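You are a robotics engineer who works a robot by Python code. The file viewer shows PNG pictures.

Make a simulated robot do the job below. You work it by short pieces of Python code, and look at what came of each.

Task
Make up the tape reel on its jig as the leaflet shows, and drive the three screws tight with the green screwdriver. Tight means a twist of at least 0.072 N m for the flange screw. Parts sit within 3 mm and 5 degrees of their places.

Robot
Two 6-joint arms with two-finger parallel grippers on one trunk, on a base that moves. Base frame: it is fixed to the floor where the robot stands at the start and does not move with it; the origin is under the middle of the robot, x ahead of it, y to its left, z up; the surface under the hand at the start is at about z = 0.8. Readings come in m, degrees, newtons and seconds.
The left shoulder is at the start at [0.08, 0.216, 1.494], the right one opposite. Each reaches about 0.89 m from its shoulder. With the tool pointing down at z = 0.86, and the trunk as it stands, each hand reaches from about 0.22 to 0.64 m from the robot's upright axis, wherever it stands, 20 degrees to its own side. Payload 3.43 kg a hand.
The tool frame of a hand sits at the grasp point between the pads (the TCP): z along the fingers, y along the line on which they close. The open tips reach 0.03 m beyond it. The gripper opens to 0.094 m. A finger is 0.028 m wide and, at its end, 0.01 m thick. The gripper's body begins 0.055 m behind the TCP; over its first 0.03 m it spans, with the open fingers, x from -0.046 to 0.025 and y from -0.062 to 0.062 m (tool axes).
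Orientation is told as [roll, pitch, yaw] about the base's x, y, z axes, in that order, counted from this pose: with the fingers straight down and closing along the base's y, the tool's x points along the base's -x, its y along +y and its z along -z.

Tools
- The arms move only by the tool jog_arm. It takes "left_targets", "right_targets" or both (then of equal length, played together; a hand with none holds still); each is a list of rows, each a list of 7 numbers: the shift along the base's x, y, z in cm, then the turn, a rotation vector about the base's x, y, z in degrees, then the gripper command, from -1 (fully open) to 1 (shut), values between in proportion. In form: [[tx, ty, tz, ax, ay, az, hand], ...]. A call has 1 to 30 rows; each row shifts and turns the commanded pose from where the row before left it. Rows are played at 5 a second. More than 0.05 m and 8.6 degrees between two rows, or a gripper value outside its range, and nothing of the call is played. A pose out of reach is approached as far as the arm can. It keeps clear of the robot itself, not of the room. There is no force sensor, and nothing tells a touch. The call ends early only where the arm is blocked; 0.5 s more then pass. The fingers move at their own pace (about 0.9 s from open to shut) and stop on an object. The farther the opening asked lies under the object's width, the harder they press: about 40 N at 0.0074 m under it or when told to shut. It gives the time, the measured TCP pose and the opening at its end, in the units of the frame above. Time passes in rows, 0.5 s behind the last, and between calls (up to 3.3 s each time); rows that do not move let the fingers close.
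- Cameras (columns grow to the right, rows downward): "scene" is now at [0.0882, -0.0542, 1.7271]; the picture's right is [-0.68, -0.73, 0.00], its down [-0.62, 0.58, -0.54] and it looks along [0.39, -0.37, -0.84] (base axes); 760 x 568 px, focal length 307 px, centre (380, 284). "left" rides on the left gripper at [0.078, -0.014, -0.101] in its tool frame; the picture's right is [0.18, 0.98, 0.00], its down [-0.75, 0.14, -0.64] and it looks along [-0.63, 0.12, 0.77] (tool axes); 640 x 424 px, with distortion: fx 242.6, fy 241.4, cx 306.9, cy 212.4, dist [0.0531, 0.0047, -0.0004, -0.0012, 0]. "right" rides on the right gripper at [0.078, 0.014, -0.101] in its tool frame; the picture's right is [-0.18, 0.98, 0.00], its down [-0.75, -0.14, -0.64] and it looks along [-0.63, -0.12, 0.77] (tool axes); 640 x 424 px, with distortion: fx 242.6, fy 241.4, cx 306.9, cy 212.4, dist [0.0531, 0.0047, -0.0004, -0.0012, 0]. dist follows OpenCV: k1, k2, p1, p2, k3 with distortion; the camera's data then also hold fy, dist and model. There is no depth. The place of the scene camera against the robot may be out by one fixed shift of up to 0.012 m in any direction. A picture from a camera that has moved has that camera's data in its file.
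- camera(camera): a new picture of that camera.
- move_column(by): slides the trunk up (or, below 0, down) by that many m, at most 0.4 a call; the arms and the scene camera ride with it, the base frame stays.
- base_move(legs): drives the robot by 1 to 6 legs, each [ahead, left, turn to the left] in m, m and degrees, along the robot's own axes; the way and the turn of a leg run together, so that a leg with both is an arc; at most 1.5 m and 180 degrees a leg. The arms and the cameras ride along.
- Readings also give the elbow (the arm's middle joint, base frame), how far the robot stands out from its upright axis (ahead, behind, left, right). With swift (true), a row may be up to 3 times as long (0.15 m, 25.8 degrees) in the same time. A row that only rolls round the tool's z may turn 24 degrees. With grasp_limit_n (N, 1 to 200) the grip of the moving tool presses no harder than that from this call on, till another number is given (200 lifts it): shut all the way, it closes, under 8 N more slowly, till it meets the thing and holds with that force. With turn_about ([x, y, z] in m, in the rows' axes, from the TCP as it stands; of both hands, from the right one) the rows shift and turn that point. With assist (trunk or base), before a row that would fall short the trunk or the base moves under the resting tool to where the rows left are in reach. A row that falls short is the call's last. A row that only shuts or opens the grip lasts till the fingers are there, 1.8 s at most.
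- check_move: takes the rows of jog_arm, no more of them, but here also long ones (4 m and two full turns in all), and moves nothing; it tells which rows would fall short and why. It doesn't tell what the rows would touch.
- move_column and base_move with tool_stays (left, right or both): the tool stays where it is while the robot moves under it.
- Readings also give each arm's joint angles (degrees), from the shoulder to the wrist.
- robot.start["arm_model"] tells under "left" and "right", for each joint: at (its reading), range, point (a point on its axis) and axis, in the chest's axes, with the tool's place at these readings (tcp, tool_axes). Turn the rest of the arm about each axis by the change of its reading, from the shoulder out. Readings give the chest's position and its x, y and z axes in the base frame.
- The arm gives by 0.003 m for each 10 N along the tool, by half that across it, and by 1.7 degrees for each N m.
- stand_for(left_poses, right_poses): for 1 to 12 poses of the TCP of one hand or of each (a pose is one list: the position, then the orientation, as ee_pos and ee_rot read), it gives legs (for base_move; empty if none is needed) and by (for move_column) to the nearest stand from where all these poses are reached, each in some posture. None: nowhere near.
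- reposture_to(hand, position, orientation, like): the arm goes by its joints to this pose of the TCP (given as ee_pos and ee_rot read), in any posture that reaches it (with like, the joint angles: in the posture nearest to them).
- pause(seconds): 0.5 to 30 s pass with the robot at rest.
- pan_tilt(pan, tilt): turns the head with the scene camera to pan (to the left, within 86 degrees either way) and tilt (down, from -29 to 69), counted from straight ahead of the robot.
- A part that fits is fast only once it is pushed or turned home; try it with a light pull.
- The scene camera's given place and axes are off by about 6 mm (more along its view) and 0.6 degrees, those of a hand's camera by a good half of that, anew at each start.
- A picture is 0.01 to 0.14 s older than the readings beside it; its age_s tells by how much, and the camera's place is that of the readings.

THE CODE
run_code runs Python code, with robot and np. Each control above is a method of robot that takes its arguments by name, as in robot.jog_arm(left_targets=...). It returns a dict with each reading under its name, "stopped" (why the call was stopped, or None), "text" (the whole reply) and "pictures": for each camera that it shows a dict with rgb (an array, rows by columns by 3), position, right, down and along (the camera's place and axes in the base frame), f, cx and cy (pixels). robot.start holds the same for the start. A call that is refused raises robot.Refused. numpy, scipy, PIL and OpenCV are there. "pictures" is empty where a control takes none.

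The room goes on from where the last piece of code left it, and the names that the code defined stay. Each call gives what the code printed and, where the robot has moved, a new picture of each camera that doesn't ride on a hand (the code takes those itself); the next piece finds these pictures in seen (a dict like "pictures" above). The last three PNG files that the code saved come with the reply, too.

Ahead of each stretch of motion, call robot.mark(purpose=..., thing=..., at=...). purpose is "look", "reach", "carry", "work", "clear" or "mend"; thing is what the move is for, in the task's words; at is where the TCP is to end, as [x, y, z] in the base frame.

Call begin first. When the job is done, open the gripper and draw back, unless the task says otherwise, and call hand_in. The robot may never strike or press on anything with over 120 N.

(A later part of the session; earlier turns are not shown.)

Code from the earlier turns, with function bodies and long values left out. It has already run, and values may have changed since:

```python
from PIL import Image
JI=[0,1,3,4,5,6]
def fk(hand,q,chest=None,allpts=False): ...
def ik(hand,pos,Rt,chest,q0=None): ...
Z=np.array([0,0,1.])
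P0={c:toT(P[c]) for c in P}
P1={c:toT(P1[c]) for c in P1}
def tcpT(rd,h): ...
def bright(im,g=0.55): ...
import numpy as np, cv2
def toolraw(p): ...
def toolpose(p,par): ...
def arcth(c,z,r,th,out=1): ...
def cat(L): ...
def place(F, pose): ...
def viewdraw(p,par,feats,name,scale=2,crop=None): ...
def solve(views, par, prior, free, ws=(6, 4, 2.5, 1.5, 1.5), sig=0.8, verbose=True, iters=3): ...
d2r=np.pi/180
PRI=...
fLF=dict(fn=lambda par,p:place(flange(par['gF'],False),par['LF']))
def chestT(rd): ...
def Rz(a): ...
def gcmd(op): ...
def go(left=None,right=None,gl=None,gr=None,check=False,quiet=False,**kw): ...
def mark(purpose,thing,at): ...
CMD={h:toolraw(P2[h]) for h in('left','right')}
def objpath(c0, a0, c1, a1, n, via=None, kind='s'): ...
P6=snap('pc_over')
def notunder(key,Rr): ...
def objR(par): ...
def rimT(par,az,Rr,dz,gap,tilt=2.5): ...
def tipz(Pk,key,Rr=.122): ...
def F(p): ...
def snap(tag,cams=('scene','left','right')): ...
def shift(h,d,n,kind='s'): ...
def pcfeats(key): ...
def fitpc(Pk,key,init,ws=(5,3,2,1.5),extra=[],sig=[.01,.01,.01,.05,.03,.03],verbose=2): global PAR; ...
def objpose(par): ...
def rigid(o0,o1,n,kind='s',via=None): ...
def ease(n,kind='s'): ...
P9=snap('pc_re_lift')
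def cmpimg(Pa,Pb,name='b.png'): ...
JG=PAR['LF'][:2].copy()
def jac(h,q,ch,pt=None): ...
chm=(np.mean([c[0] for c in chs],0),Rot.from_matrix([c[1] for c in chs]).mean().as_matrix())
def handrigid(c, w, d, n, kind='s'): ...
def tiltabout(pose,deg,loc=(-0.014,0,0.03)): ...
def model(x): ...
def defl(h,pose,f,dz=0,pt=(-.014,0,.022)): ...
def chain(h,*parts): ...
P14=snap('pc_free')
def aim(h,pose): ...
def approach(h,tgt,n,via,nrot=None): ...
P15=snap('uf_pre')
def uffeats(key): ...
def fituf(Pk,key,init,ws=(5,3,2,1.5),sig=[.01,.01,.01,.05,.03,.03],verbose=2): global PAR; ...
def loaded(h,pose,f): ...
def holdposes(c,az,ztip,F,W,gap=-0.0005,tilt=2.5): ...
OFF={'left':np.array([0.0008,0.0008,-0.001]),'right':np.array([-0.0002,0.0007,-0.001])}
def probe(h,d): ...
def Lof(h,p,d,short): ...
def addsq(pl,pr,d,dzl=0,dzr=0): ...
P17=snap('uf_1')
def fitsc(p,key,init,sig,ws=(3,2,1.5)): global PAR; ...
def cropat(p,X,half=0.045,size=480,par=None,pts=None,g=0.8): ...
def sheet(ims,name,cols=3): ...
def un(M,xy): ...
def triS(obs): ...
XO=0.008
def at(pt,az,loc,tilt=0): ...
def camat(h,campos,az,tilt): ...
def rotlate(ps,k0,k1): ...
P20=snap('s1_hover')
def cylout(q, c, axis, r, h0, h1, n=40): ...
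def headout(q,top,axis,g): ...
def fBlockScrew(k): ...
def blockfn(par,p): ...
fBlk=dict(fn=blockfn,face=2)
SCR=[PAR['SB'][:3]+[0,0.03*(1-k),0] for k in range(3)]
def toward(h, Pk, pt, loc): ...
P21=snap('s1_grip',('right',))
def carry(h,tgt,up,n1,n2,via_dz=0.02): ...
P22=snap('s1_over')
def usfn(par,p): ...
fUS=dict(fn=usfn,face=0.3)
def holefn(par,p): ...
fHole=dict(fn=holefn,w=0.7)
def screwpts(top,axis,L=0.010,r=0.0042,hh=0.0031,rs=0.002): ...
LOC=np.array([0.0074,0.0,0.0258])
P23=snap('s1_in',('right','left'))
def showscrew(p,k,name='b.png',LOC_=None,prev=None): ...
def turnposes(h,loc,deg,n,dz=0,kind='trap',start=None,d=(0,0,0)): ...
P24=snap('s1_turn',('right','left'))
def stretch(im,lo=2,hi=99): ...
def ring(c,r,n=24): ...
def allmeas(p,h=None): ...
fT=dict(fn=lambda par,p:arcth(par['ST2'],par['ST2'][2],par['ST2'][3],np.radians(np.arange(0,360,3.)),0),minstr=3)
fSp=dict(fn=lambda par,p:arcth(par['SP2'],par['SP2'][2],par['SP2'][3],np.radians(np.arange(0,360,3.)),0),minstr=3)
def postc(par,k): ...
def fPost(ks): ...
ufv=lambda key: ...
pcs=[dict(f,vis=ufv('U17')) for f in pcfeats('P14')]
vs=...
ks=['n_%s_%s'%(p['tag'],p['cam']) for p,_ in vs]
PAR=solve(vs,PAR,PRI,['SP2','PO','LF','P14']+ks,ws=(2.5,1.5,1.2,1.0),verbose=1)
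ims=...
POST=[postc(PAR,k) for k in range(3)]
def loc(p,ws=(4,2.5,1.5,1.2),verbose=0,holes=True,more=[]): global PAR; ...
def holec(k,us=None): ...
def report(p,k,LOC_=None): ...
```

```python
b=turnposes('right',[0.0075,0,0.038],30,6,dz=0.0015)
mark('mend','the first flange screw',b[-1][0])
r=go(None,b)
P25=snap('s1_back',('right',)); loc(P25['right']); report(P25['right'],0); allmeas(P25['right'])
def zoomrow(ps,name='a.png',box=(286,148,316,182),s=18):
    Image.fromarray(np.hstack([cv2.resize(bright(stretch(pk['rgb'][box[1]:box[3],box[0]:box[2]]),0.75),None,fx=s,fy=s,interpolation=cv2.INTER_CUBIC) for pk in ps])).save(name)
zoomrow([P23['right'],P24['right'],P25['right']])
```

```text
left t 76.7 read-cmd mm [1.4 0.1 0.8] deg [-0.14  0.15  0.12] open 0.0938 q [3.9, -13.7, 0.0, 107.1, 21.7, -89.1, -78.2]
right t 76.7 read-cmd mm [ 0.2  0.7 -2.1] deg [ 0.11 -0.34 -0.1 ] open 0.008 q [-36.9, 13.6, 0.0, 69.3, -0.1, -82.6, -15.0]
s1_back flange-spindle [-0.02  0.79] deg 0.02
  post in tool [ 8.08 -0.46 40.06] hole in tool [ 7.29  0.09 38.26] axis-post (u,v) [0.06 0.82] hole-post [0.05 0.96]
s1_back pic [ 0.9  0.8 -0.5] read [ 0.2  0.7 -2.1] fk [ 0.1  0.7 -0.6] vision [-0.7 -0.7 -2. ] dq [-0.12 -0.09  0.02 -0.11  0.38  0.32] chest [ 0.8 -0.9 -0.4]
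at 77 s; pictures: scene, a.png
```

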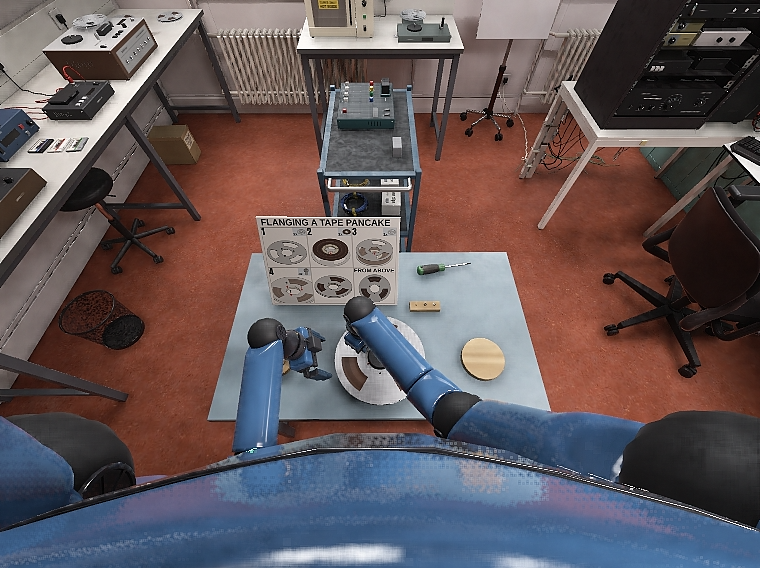

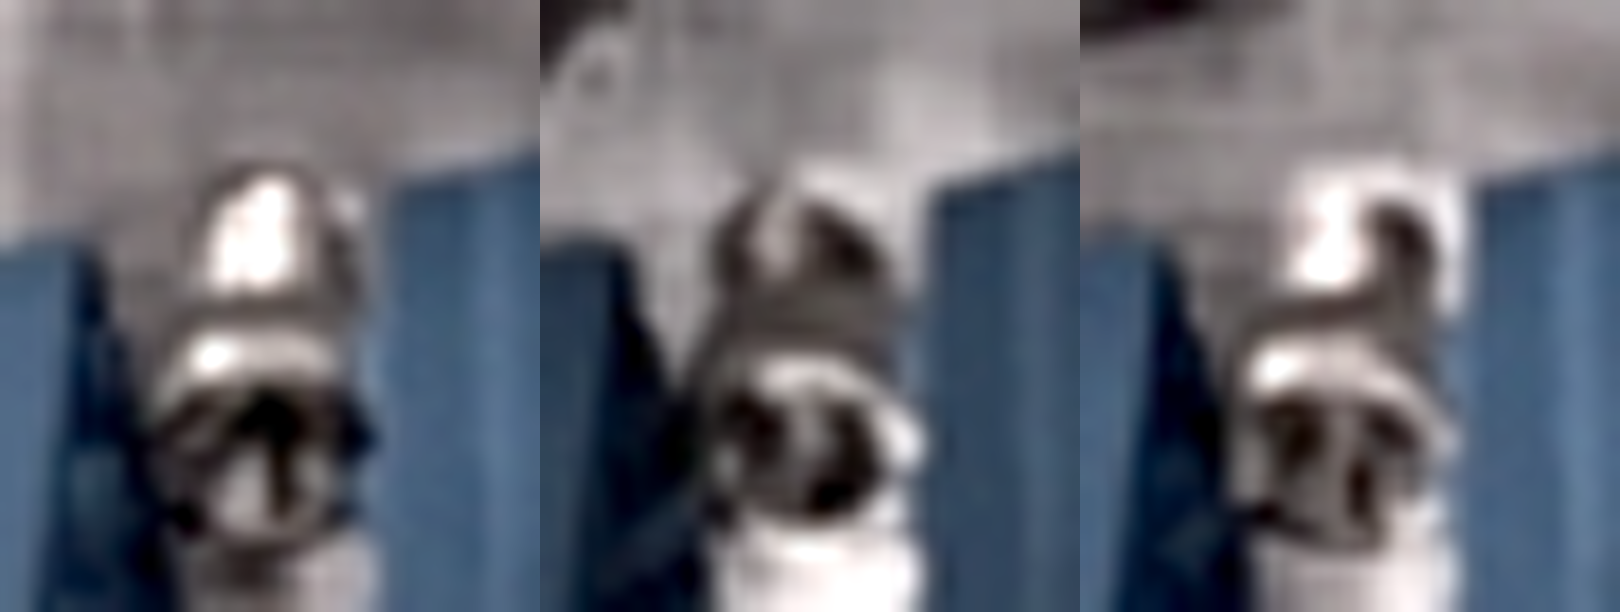

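```python
b=chain('right',([-0.0001,-0.0010,-0.0006],2,'lin'),([0,0,-0.0012],2,'lin'))
r=go(None,b,quiet=True)
P26=snap('s1_c',('right',)); loc(P26['right']); report(P26['right'],0); allmeas(P26['right'])
zoomrow([P23['right'],P25['right'],P26['right']])
```

```text
s1_c flange-spindle [-0.1   0.27] deg 0.06
  post in tool [ 6.9   0.28 39.42] hole in tool [ 6.57  0.6  37.61] axis-post (u,v) [-0.09 -0.57] hole-post [-0.06  0.45]
s1_c pic [-0.4 -0.9 -0.9] read [ 0.9  0.7 -1.9] fk [0.  0.6 0.5] vision [-0.7 -1.1 -0.8] dq [-0.11 -0.15  0.29 -0.11  0.16  0.31] chest [ 0.7 -0.9 -0.4]
at 78 s; pictures: scene, a.png
```

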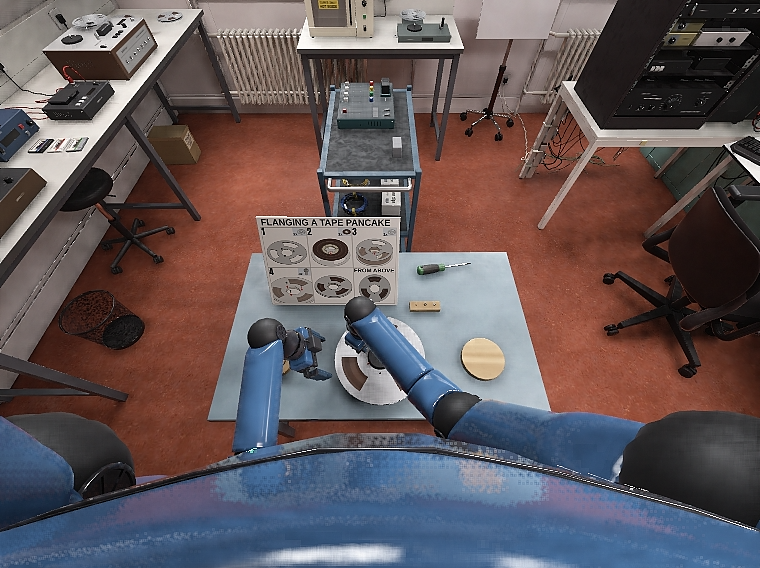

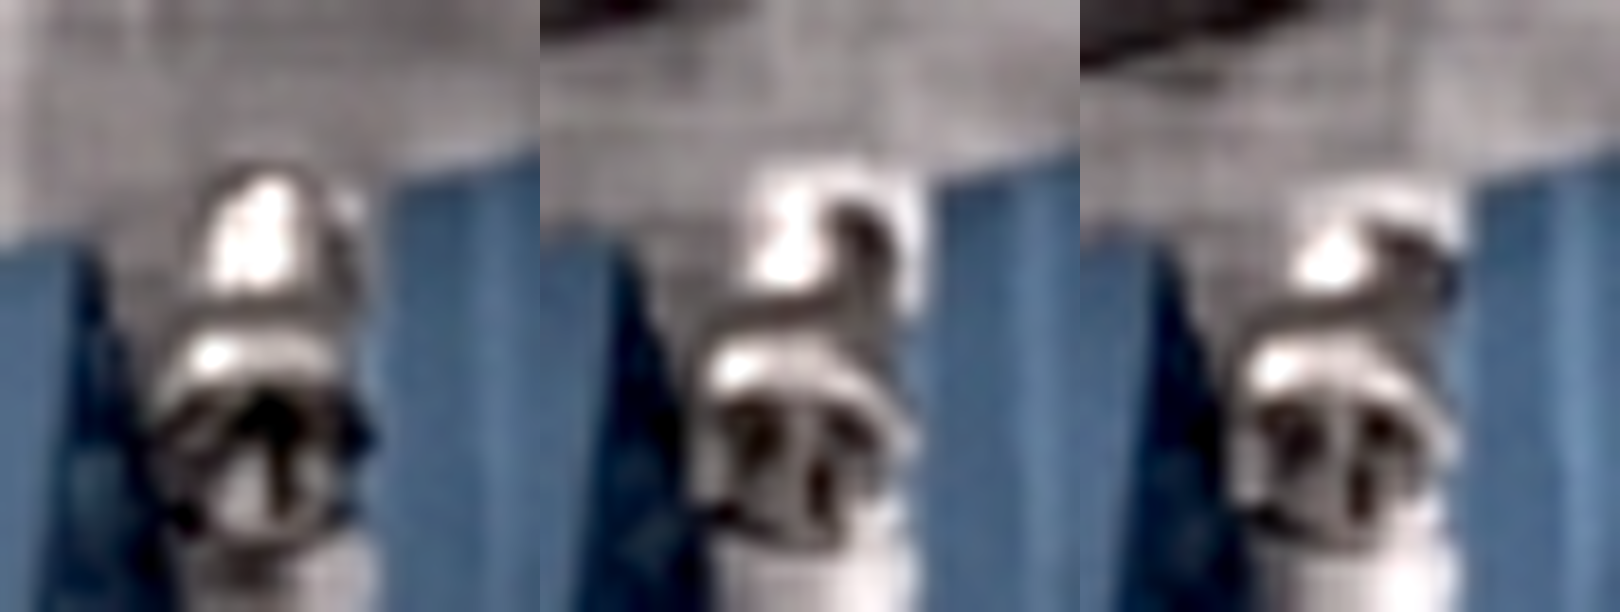

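```python
b=turnposes('right',[0.0075,0,0.038],-14,5,dz=-0.0012,d=(0.0001,0.0004,0))
mark('work','the first flange screw',b[-1][0])
r=go(None,b,quiet=True)
P27=snap('s1_d',('right',)); loc(P27['right']); report(P27['right'],0); allmeas(P27['right'])
zoomrow([P25['right'],P26['right'],P27['right']])
```

```text
s1_d flange-spindle [0.03 0.52] deg 0.03
  post in tool [ 7.37 -0.47 37.92] hole in tool [ 6.87  0.   36.11] axis-post (u,v) [-0.31  0.35] hole-post [0.1  0.69]
s1_d pic [-0.2  0.4 -1.4] read [-1.1  0.2 -0.8] fk [-0.5  1.3  0.1] vision [-1.  -0.3 -1.1] dq [-0.32 -0.01  0.04 -0.31  0.08  0.22] chest [ 0.8 -1.  -0.4]
at 79 s; pictures: scene, a.png
```

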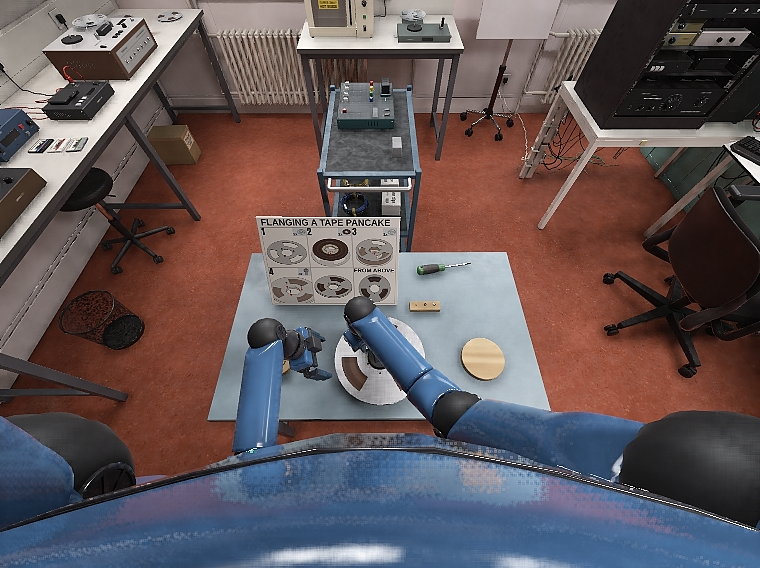

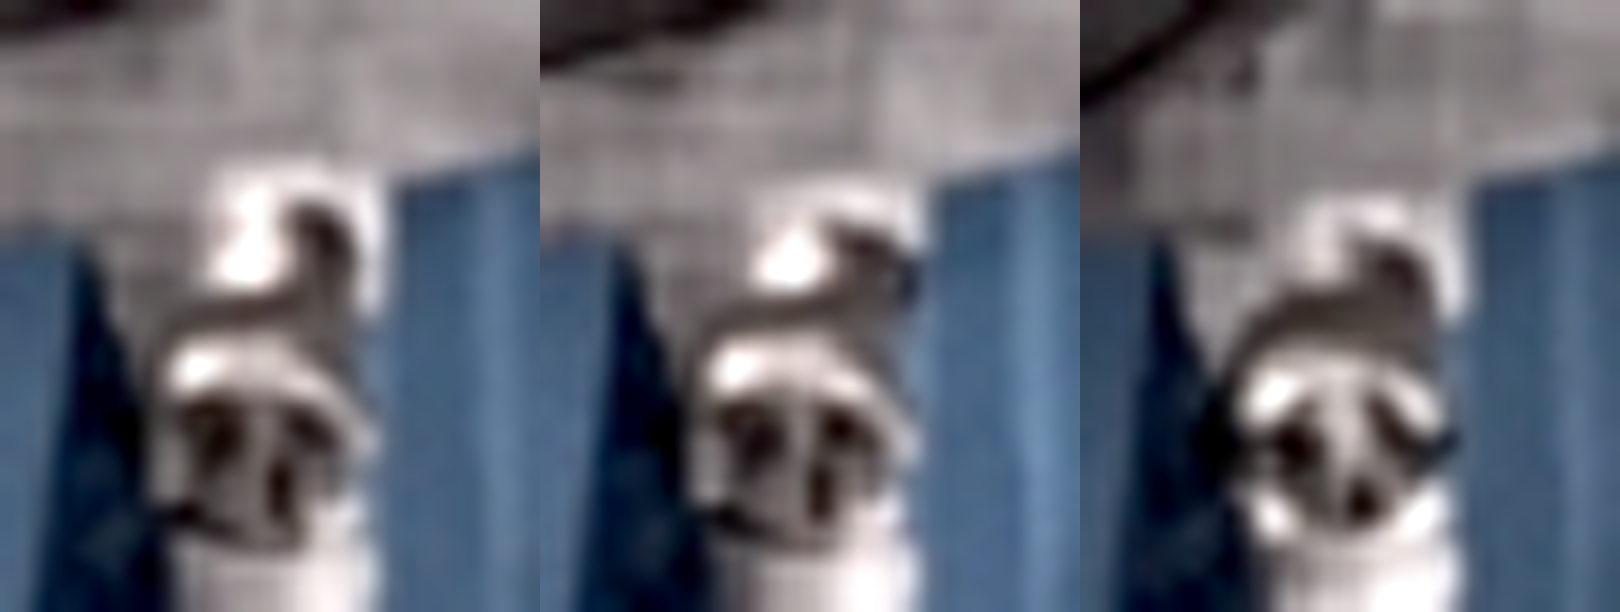

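```python
b=turnposes('right',[0.0075,0,0.038],12,5,dz=-0.003,d=(0.0002,-0.0002,0))
mark('carry','the first flange screw',b[-1][0])
r=go(None,b,quiet=True)
P28=snap('s1_e',('right',)); loc(P28['right']); report(P28['right'],0); allmeas(P28['right'])
zoomrow([P26['right'],P27['right'],P28['right']])
```

```text
s1_e flange-spindle [-0.09  0.17] deg 0.21
  post in tool [ 7.29 -0.04 36.13] hole in tool [ 7.06  0.34 34.32] axis-post (u,v) [-0.09 -0.05] hole-post [-0.15  0.42]
s1_e pic [ 0.2 -1.1  0.6] read [-0.5  0.2  0.9] fk [-0.2  0.8  1. ] vision [-0.9 -0.8  0.1] dq [-0.05 -0.12  0.35  0.09 -0.02  0.05] chest [ 0.3 -0.7 -0.3]
at 80 s; pictures: scene, a.png
```

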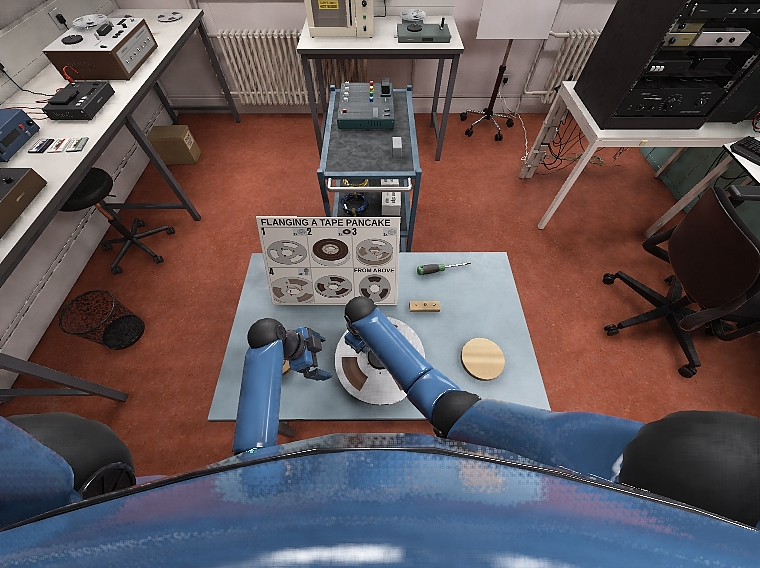

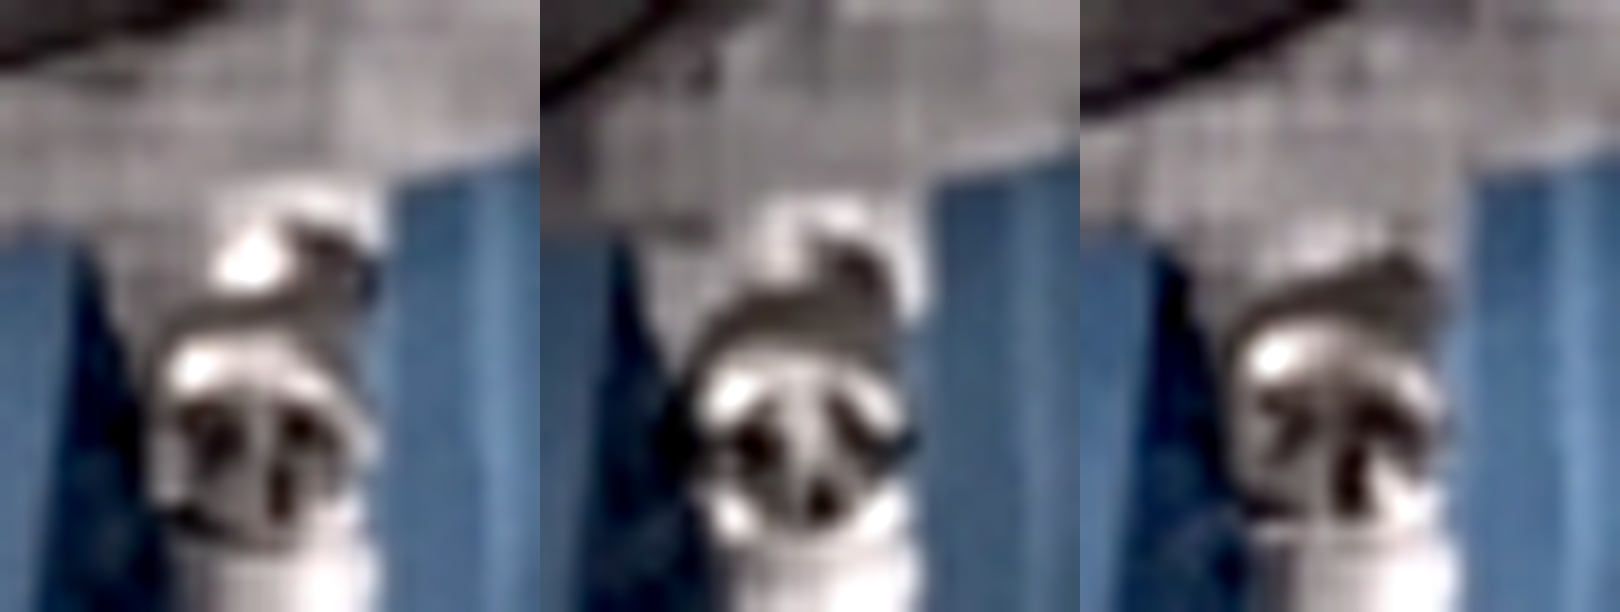

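```python
b=chain('right',([0,0,0.0015],3,'lin'),([0,0,0.024],4,'s'))
mark('clear','the first flange screw',b[-1][0])
r=go(None,b,None,[gcmd(0.016)]*5+[gcmd(0.024)]*2,quiet=True)
P29=snap('s1_free',('right','left')); loc(P29['right']); allmeas(P29['right'])
def screwat(k,ztop): return screwpts(np.array([*POST[k][:2],ztop]),Z,0.005,rs=0.0022)
a,_=cropat(P29['right'],POST[0]+[0,0,0.008],0.015,600,pts=screwat(0,0.8382),g=0.9); b_,_=cropat(P29['right'],POST[0]+[0,0,0.008],0.015,600,g=0.9); c,_=cropat(P29['left'],POST[0]+[0,0,0.008],0.015,600,g=0.9)
sheet([a,b_,c],'a.png',3)
```

```text
s1_free flange-spindle [-0.4   0.17] deg -0.01
s1_free pic [-0.2 -1.3 -2.2] read [-0.1  0.4 -1.1] fk [ 0.  -0.  -0.4] vision [-1.1 -1.8 -1.9] dq [ 0.05 -0.12  0.08  0.09  0.24 -0.05] chest [ 0.8 -0.9 -0.4]
at 82 s; pictures: scene, a.png
```

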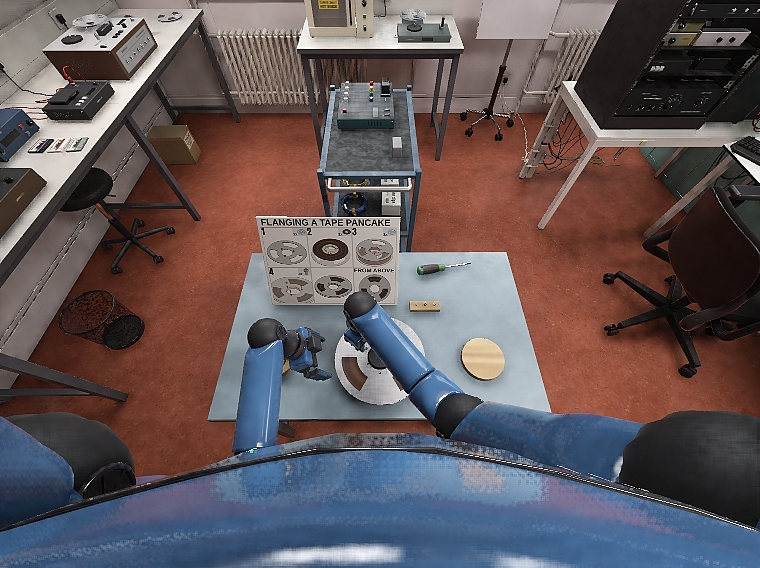

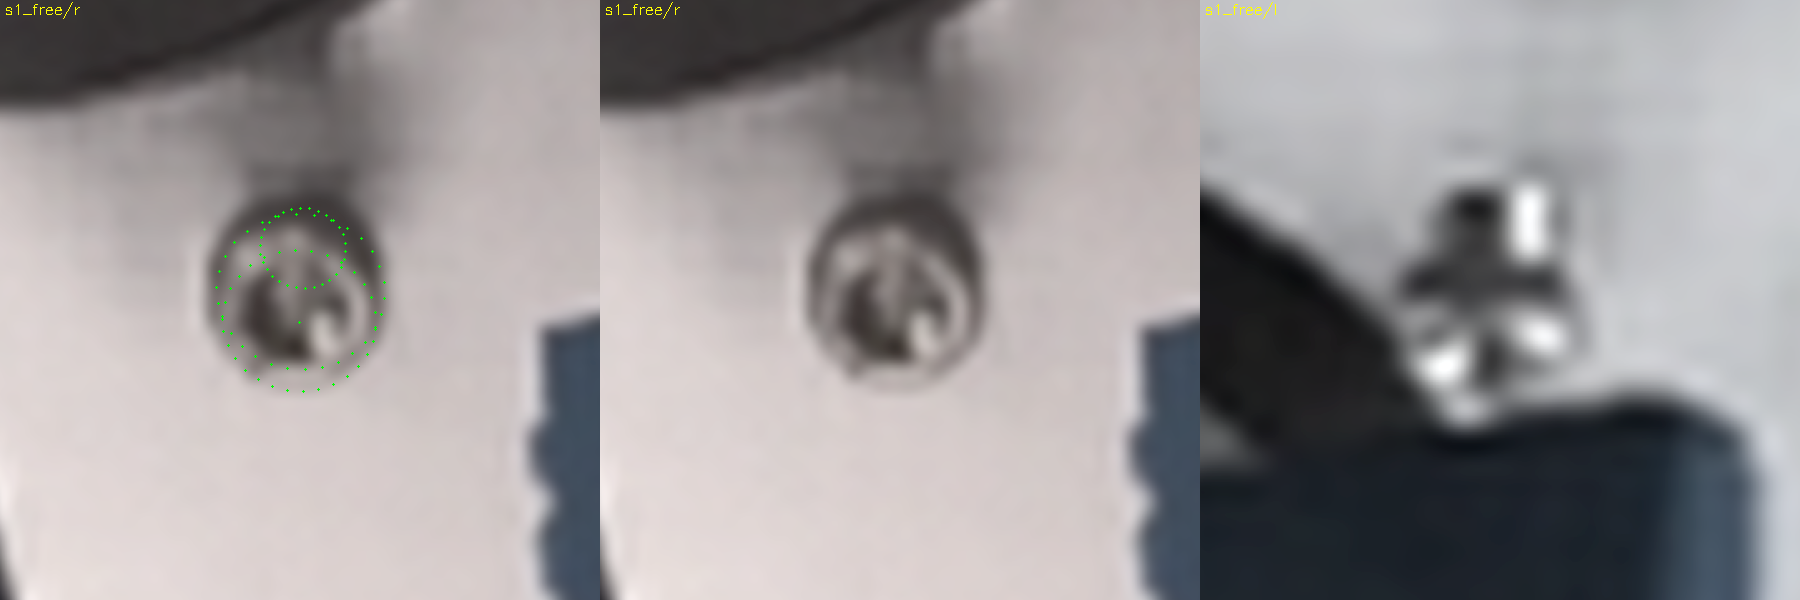

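```python
OFF['right']=np.array([-0.0008,-0.0006,-0.0021])
def fetch(k,az,n=16):
    tg=aim('right',at(SCR[k],az,(XO,0,0.0256)))
    s0=CMD['right']
    b=approach('right',tg,n,[s0[0]+[0.03,-0.03,0.012],tg[0]+[0,0,0.045],tg[0]+[0,0,0.035],tg[0]+[0,0,0.02]],n-4)
    for p,M in b[-7:]: print(np.round((p-tg[0])*1000,1),end=' ')
    return b+[tg],[gcmd(0.024)]*n+[1]
b,g=fetch(1,-62,17)
mark('reach','the second flange screw',b[-1][0])
go(None,b,None,g,check=True)
r=go(None,b,None,g,grasp_limit_n=15)
P30=snap('s2_grip')
def locblock(p):
    global PAR
    k='n_%s_%s'%(p['tag'],p['cam']); PRI[k]=(0,[.0012]*3+[.08*d2r]*3)
    PAR=solve([(p,[fBlk])],PAR,PRI,[k],ws=(5,3,2,1.5),verbose=0); allmeas(p)
locblock(P30['right']); p1,M1=toolpose(P30['right'],PAR); print('at grip',(SCR[1]-p1)@M1*1000)
zoomrow([P21['right'],P30['right']])
loc(P30['left'],holes=False)
a,_=cropat(P30['left'],POST[0]+[0,0,0.008],0.015,600,pts=screwat(0,0.8382),g=0.9); c,_=cropat(P30['left'],POST[0]+[0,0,0.008],0.015,600,g=0.9); sheet([a,c],'b.png',2)
```

```text
[-2.9  3.9 24.1] [-0.9  1.2 18.3] [-0.2  0.2 12.6] [-0.   0.   7.6] [-0.   0.   3.5] [-0.   0.   0.9] [0. 0. 0.] max step [(np.float64(3.77), np.float64(8.01), 18)]
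every row is in reach
left t 87.3 read-cmd mm [1.5 0.1 0.6] deg [-0.14  0.15  0.12] open 0.0938 q [3.9, -13.7, 0.0, 107.1, 21.7, -89.1, -78.2]
right t 87.3 read-cmd mm [ 1.  -0.8  1.1] deg [ 0.22  0.01 -0.1 ] open 0.0079 q [-7.8, 29.5, 0.0, 41.2, 0.3, -70.7, -110.3]
s2_grip pic [-1.2  0.6 -1.3] read [ 1.  -0.8  1.1] fk [-0.5  0.4 -0.4] vision [-0.8 -1.  -1.6] dq [ 0.07 -0.11  0.11  0.3   0.   -0.06] chest [ 0.9 -0.8 -0.4]
at grip [ 7.69138095 -0.12996806 26.09630559]
s2_grip flange-spindle [ 0.35 -0.68] deg -0.15
at 87 s; pictures: scene, a.png, b.png
```

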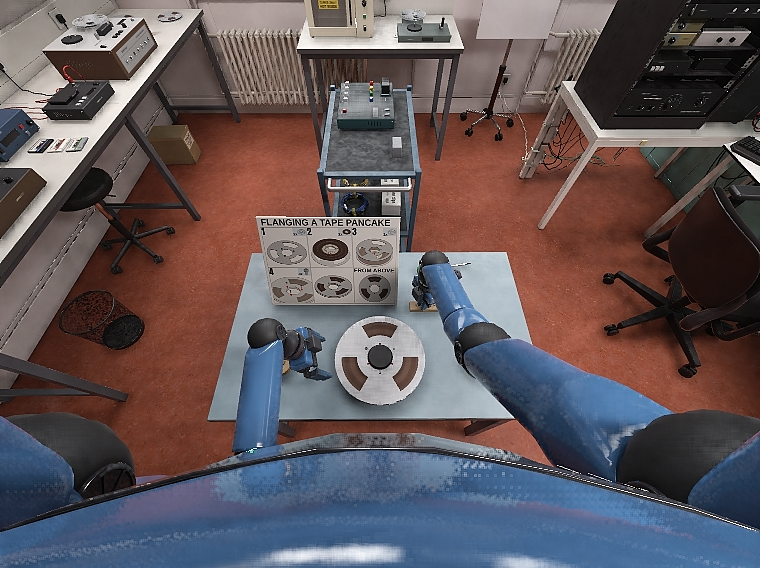

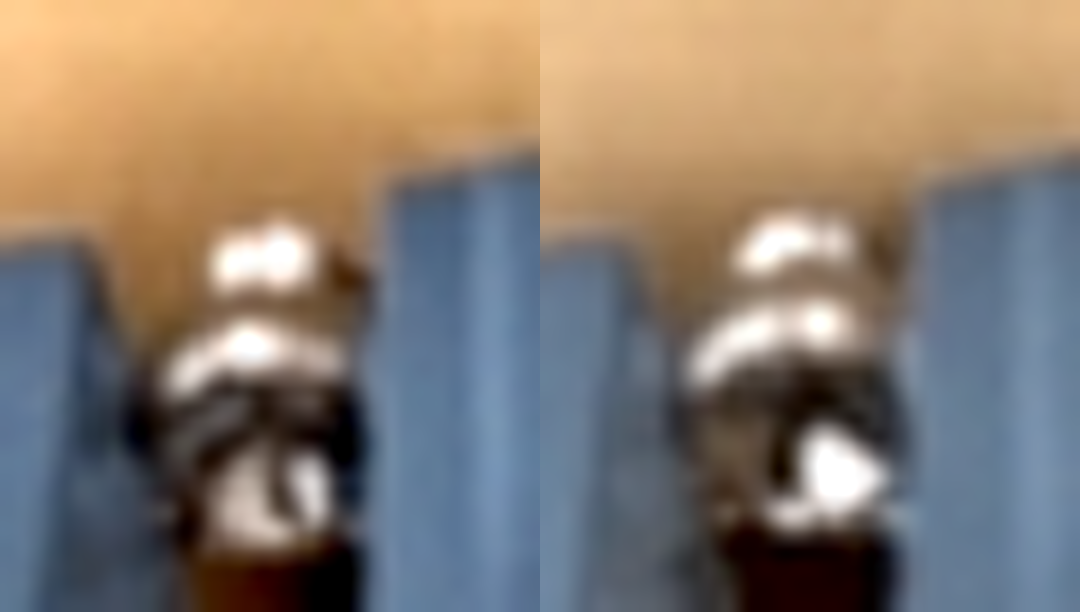

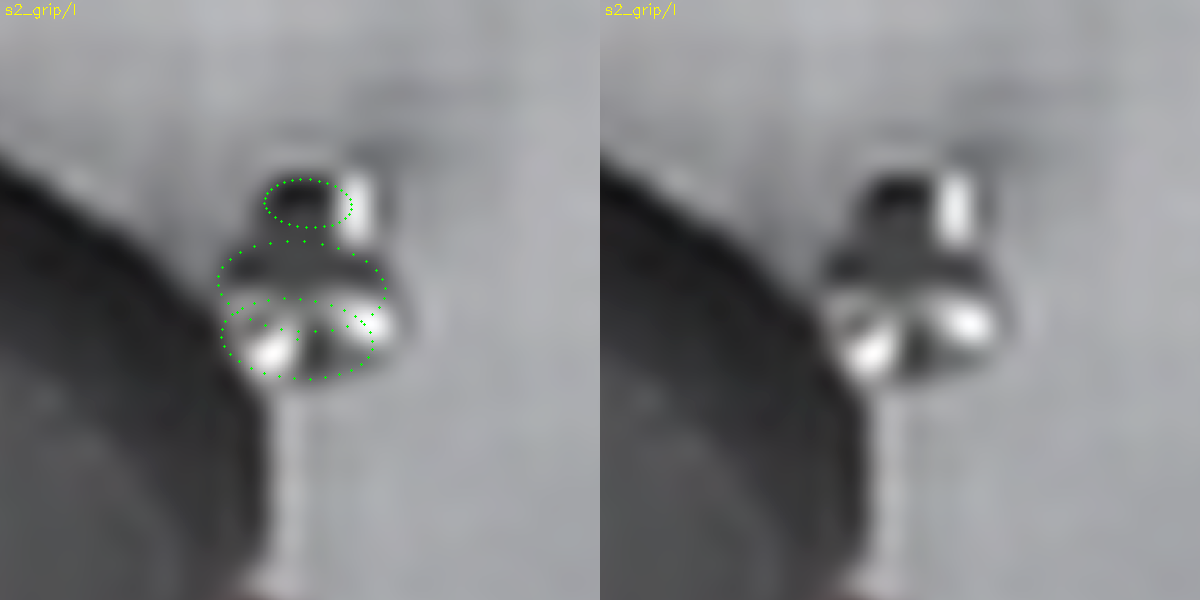

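```python
OFF['right']=np.array([-0.0009,-0.0012,-0.002])
LOC=np.array([0.0078,0,0.0261])
def tohole(k,az,n=17):
    tg=aim('right',at([*POST[k][:2],0.8297],az,(LOC[0],LOC[1],0.0432)))
    a=chain('right',([0,0,0.016],3,'in')); keep=CMD['right']; CMD['right']=a[-1]
    b=approach('right',tg,n,[a[-1][0]+[0,0,0.035],tg[0]+[0,0,0.035],tg[0]+[0,0,0.03],tg[0]+[0,0,0.018]],n-4); CMD['right']=keep
    for p,M in b: 
        tip=p+M@[LOC[0],0,0.041]; print(np.round(np.r_[np.linalg.norm(tip[:2]-JG),tip[2]]*1000).astype(int),end=' ')
    return a+b
b=tohole(1,-15,18)
mark('carry','the second flange screw',b[-1][0]+[0,0,-0.009])
go(None,b,check=True)
r=go(None,b)
P31=snap('s2_over'); loc(P31['right']); report(P31['right'],1); allmeas(P31['right'])
zoomrow([P22['right'],P30['right'],P31['right']])
loc(P31['left'],holes=False)
def showscrew(p,k,size=600,half=0.013):
    pp,M=toolpose(P31['right'] if p['cam']=='left' else p,PAR)
    pts=np.vstack([screwpts(pp+M@LOC,-M[:,2],0.0105,rs=0.0022),ring(holec(k,p['US']),0.0028)])
    c=pp+M@[0.0074,0,0.036]
    return [cropat(p,c,half,size,pts=pts,g=0.9)[0],cropat(p,c,half,size,g=0.9)[0]]
sheet(showscrew(P31['right'],1)+showscrew(P31['left'],1,half=0.02),'b.png',2)
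```

```text
[235 829] [232 833] [223 838] [204 845] [173 851] [134 856] [ 91 860] [ 53 861] [ 29 861] [ 28 860] [ 37 857] [ 43 853] [ 45 848] [ 46 844] [ 47 840] [ 47 837] [ 47 835] [ 47 834] max step [(np.float64(4.4), np.float64(5.12), 21)]
every row is in reach
left t 91.7 read-cmd mm [1.4 0.1 0.7] deg [-0.14  0.15  0.12] open 0.0938 q [3.9, -13.7, 0.0, 107.1, 21.7, -89.1, -78.2]
right t 91.7 read-cmd mm [-0.1  0.3 -1. ] deg [0.39 0.31 0.2 ] open 0.0078 q [-38.9, -2.2, 0.0, 89.7, 0.4, -87.3, -126.3]
s2_over flange-spindle [0.21 0.41] deg 0.03
  post in tool [ 6.31  1.22 45.01] hole in tool [ 6.39  0.79 43.2 ] axis-post (u,v) [1.77 0.74] hole-post [0.19 0.38]
s2_over pic [ 0.1  0.1 -1.5] read [-0.1  0.3 -1. ] fk [ 0.6  1.  -0.4] vision [ 1.  -0.8 -2. ] dq [ 0.18  0.06 -0.14  0.39  0.28 -0.28] chest [ 0.7 -0.9 -0.4]
s2_over flange-spindle [ 0.22 -0.59] deg -0.16
at 92 s; pictures: scene, a.png, b.png
```

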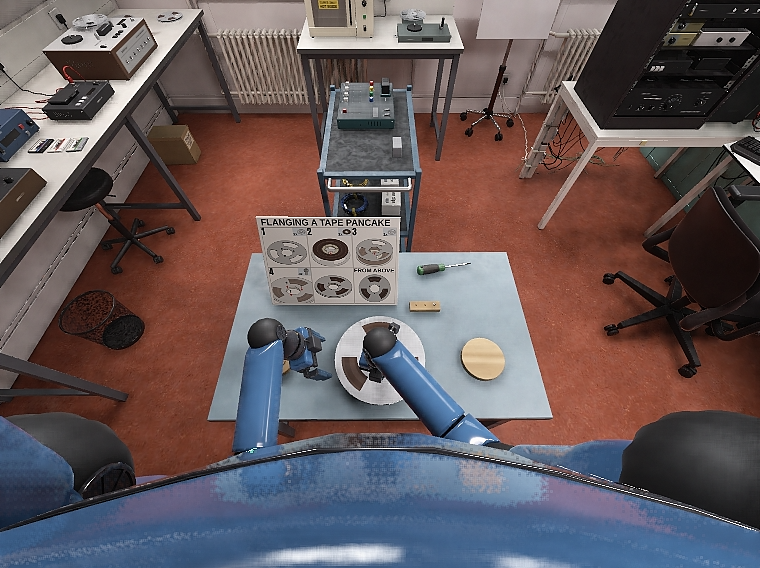

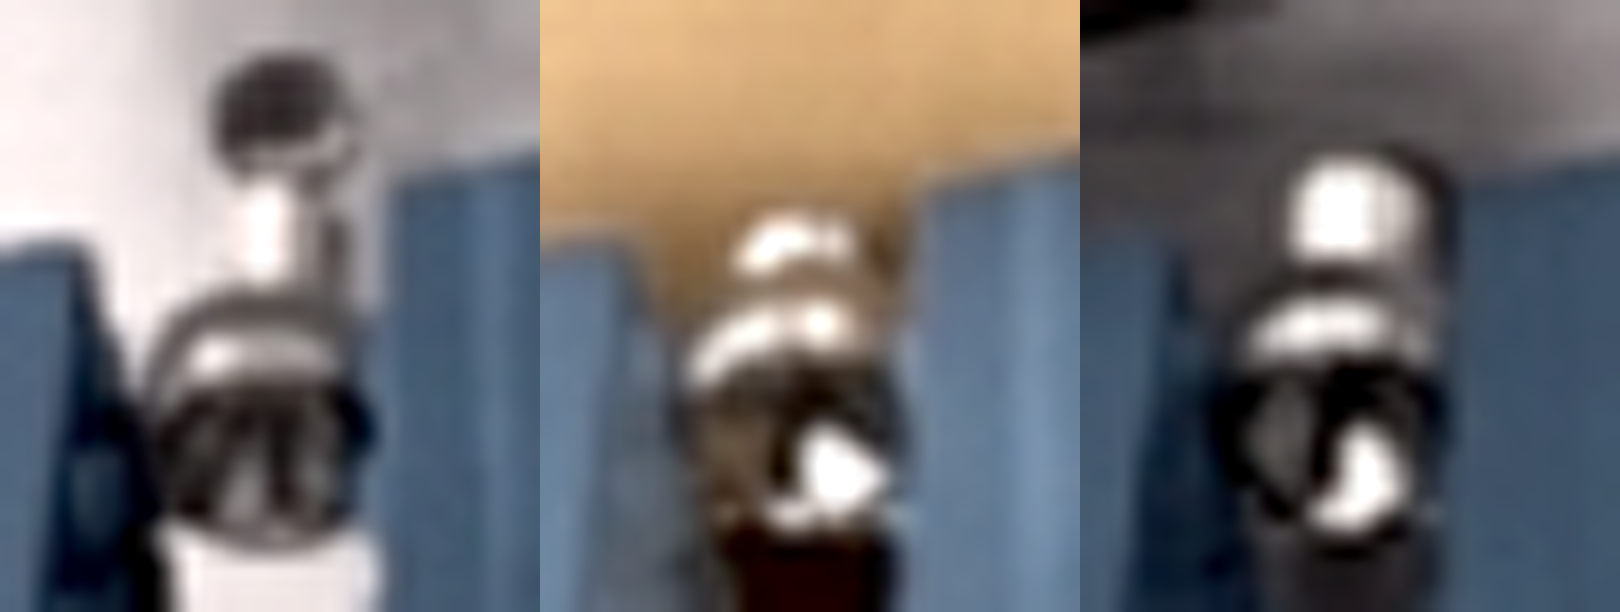

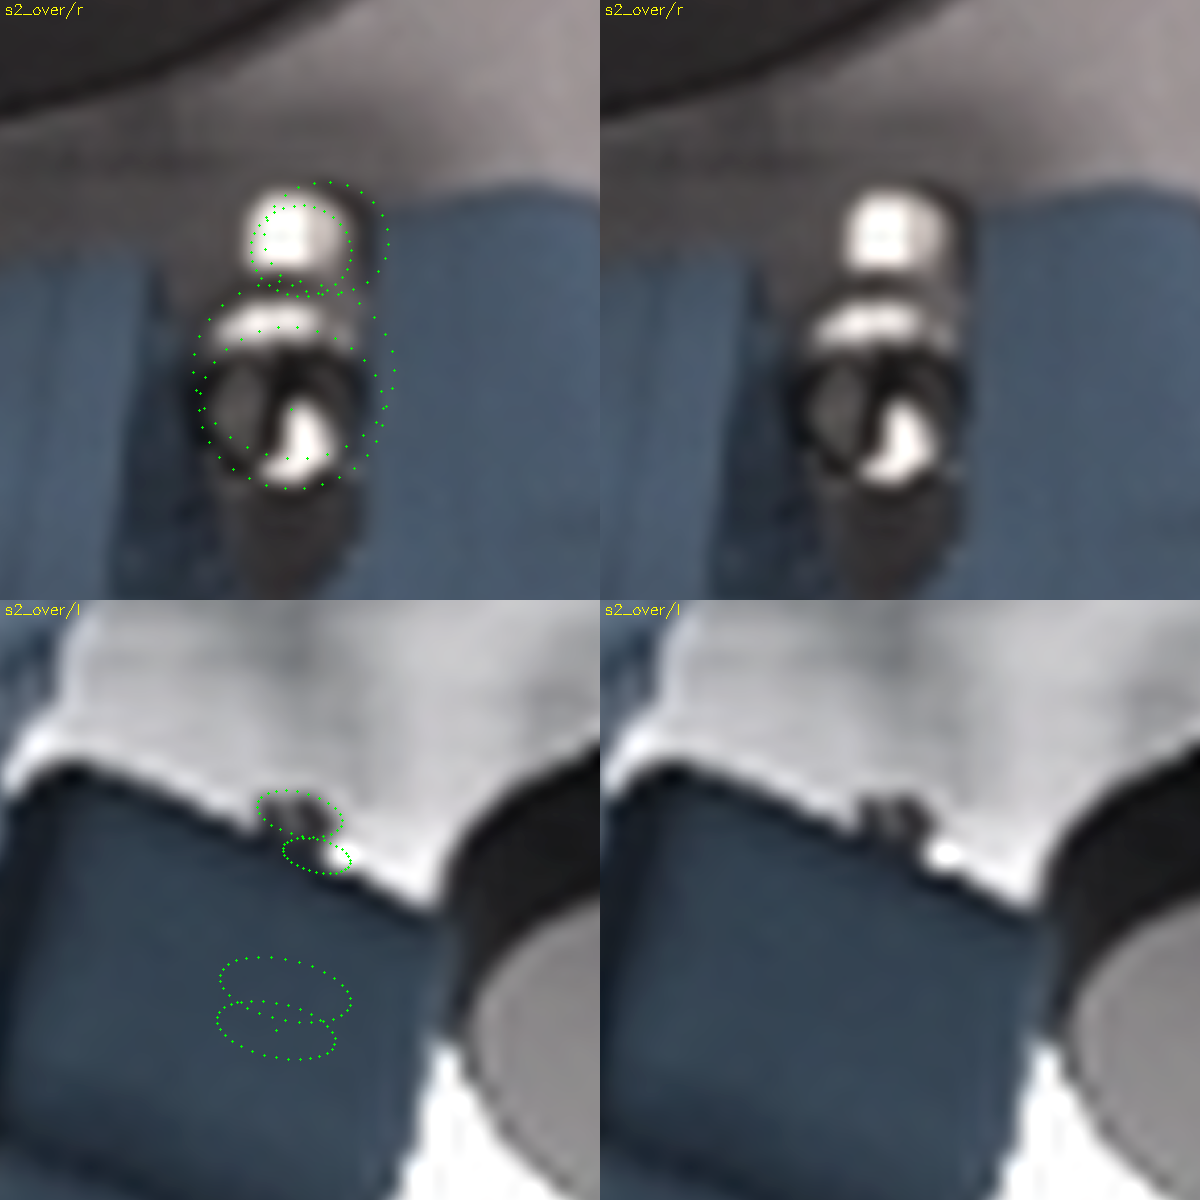

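```python
LOC=np.array([0.0081,-0.00015,0.0261])
def center(Pk,k,dz,n=3):
    p=Pk['right']; pp,M=toolpose(p,PAR); tip=pp+M@np.array([*LOC[:2],0.040])
    tgt=0.7*POST[k]+0.3*holec(k,p['US']); d=np.r_[(tgt-tip)[:2],dz]; print('corr',np.round(d*1000,2)); return d
d=center(P31,1,-0.0012)
r=go(None,chain('right',(d,3,'lin')),quiet=True)
P32=snap('s2_c',('right',)); loc(P32['right']); report(P32['right'],1); allmeas(P32['right'])
sheet(showscrew(P32['right'],1),'b.png',2)
```

```text
corr [-2.04 -0.7  -1.2 ]
s2_c flange-spindle [0.03 0.33] deg -0.06
  post in tool [ 8.55 -0.6  43.94] hole in tool [ 8.45 -0.99 42.13] axis-post (u,v) [-0.54 -0.35] hole-post [0.01 0.39]
s2_c pic [-0.8 -1.  -1.9] read [-1.  -0.3 -0.4] fk [-0.1  0.2 -0.5] vision [ 0.3 -1.2 -1.8] dq [ 0.2  -0.05 -0.04  0.39  0.19 -0.3 ] chest [ 0.7 -0.8 -0.4]
at 93 s; pictures: scene, b.png
```

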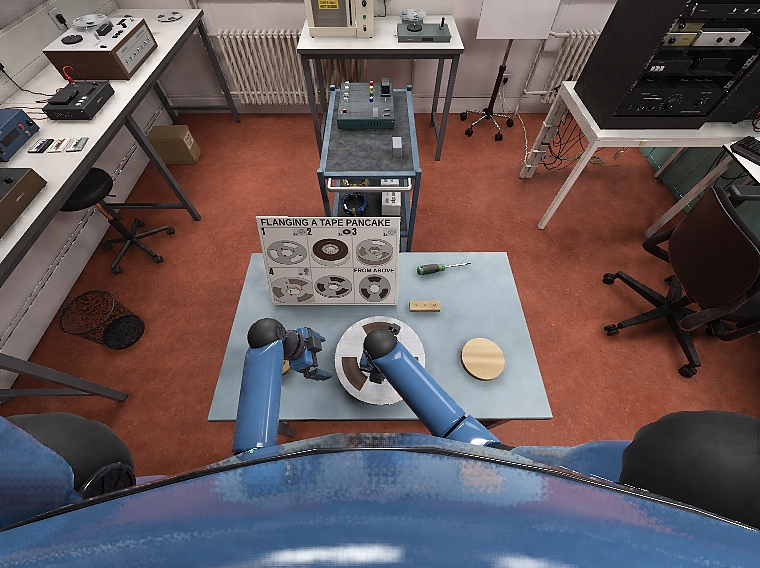

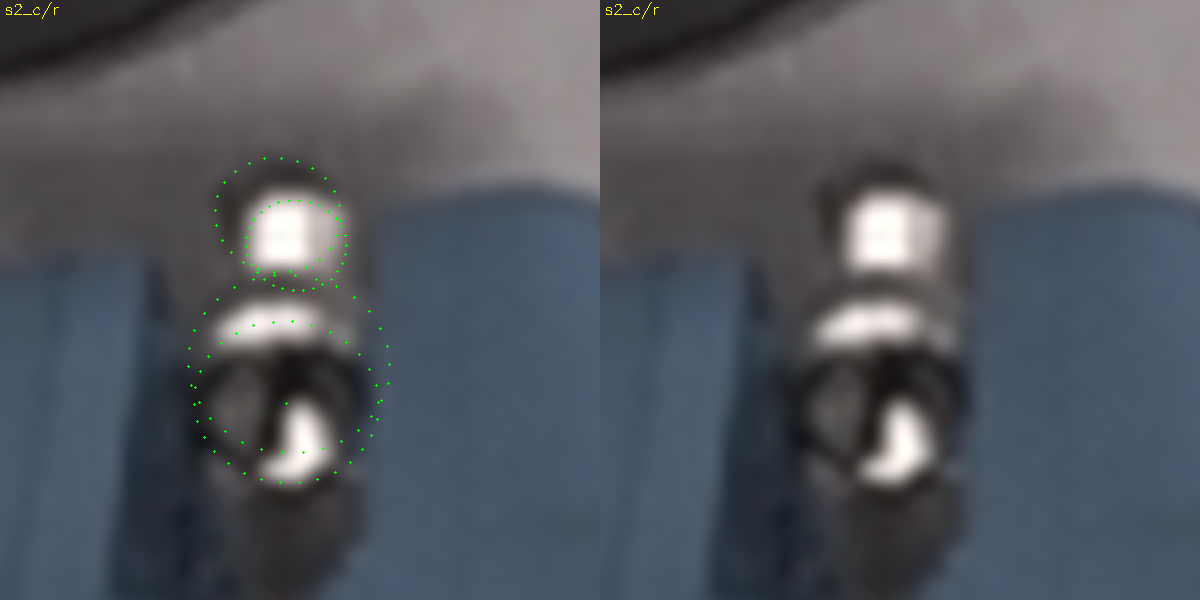

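```python
def insert(d,depth,turn):
    a=chain('right',([d[0],d[1],-0.0003],2,'lin'))
    return a+turnposes('right',[LOC[0]-0.0005,LOC[1],0.04],turn,9,dz=-depth,start=a[-1])
d=center(P32,1,0)*0.9
b=insert(d,0.0078,22)
r=go(None,b,quiet=True)
P33=snap('s2_in',('right',)); loc(P33['right']); report(P33['right'],1); allmeas(P33['right'])
sheet(showscrew(P33['right'],1),'b.png',2)
```

```text
corr [0.54 0.46 0.  ]
s2_in flange-spindle [0.11 0.22] deg 0.12
  post in tool [ 6.87  0.77 40.59] hole in tool [ 6.98  0.65 38.78] axis-post (u,v) [1.11 1.06] hole-post [0.09 0.13]
s2_in pic [ 0.  -0.4  3.6] read [1.2 1.  3. ] fk [0.8 1.  3.8] vision [ 1.5 -0.3  2.9] dq [ 0.13  0.03  0.66  0.29 -0.59 -0.14] chest [-0.1 -0.8 -0.3]
at 95 s; pictures: scene, b.png
```

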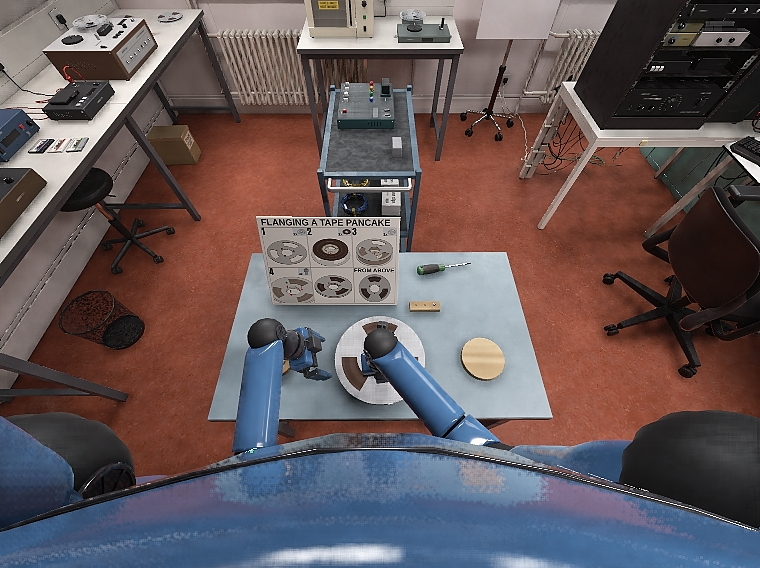

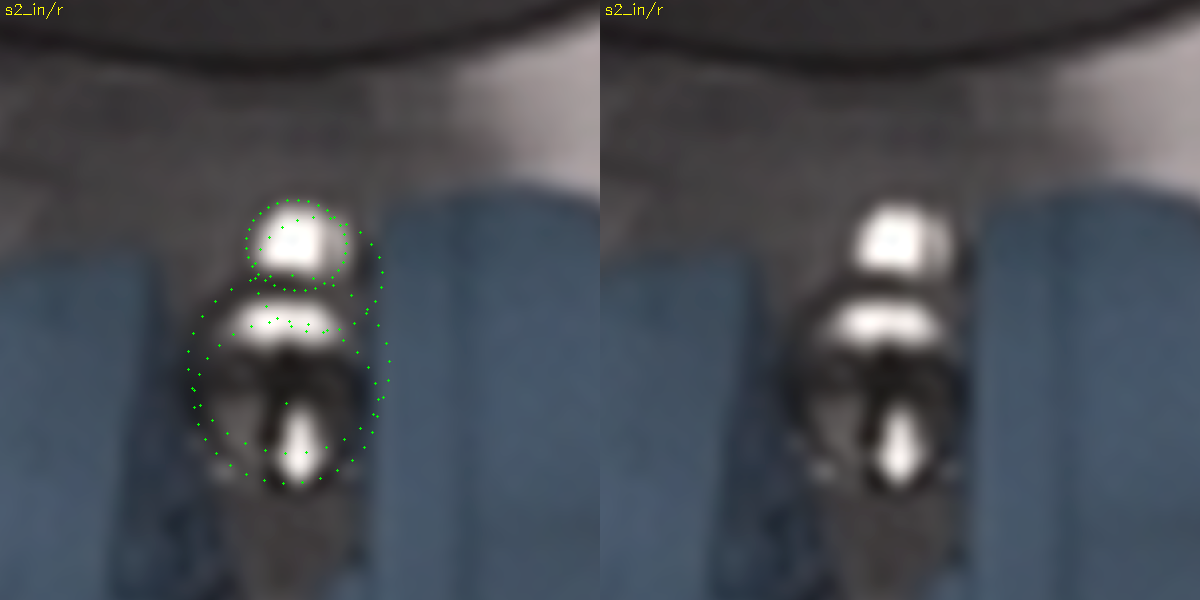

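```python
b=turnposes('right',[LOC[0]-0.0005,LOC[1],0.04],-14,5,dz=0.0036,d=(-0.0004,-0.0004,0))
mark('work','the second flange screw',b[-1][0])
r=go(None,b,quiet=True)
P34=snap('s2_b',('right',)); loc(P34['right']); report(P34['right'],1); allmeas(P34['right'])
sheet(showscrew(P34['right'],1),'b.png',2)
```

```text
s2_b flange-spindle [0.03 0.25] deg -0.1
  post in tool [ 7.91  0.8  40.54] hole in tool [ 7.88  0.45 38.74] axis-post (u,v) [0.3  0.91] hole-post [0.01 0.34]
s2_b pic [-0.8 -0.2 -0.1] read [-0.2  1.3  0.3] fk [-0.1  1.3  0.2] vision [ 0.9  0.1 -0.8] dq [-0.13 -0.05  0.09  0.09  0.27  0.12] chest [ 0.6 -0.9 -0.4]
at 97 s; pictures: scene, b.png
```

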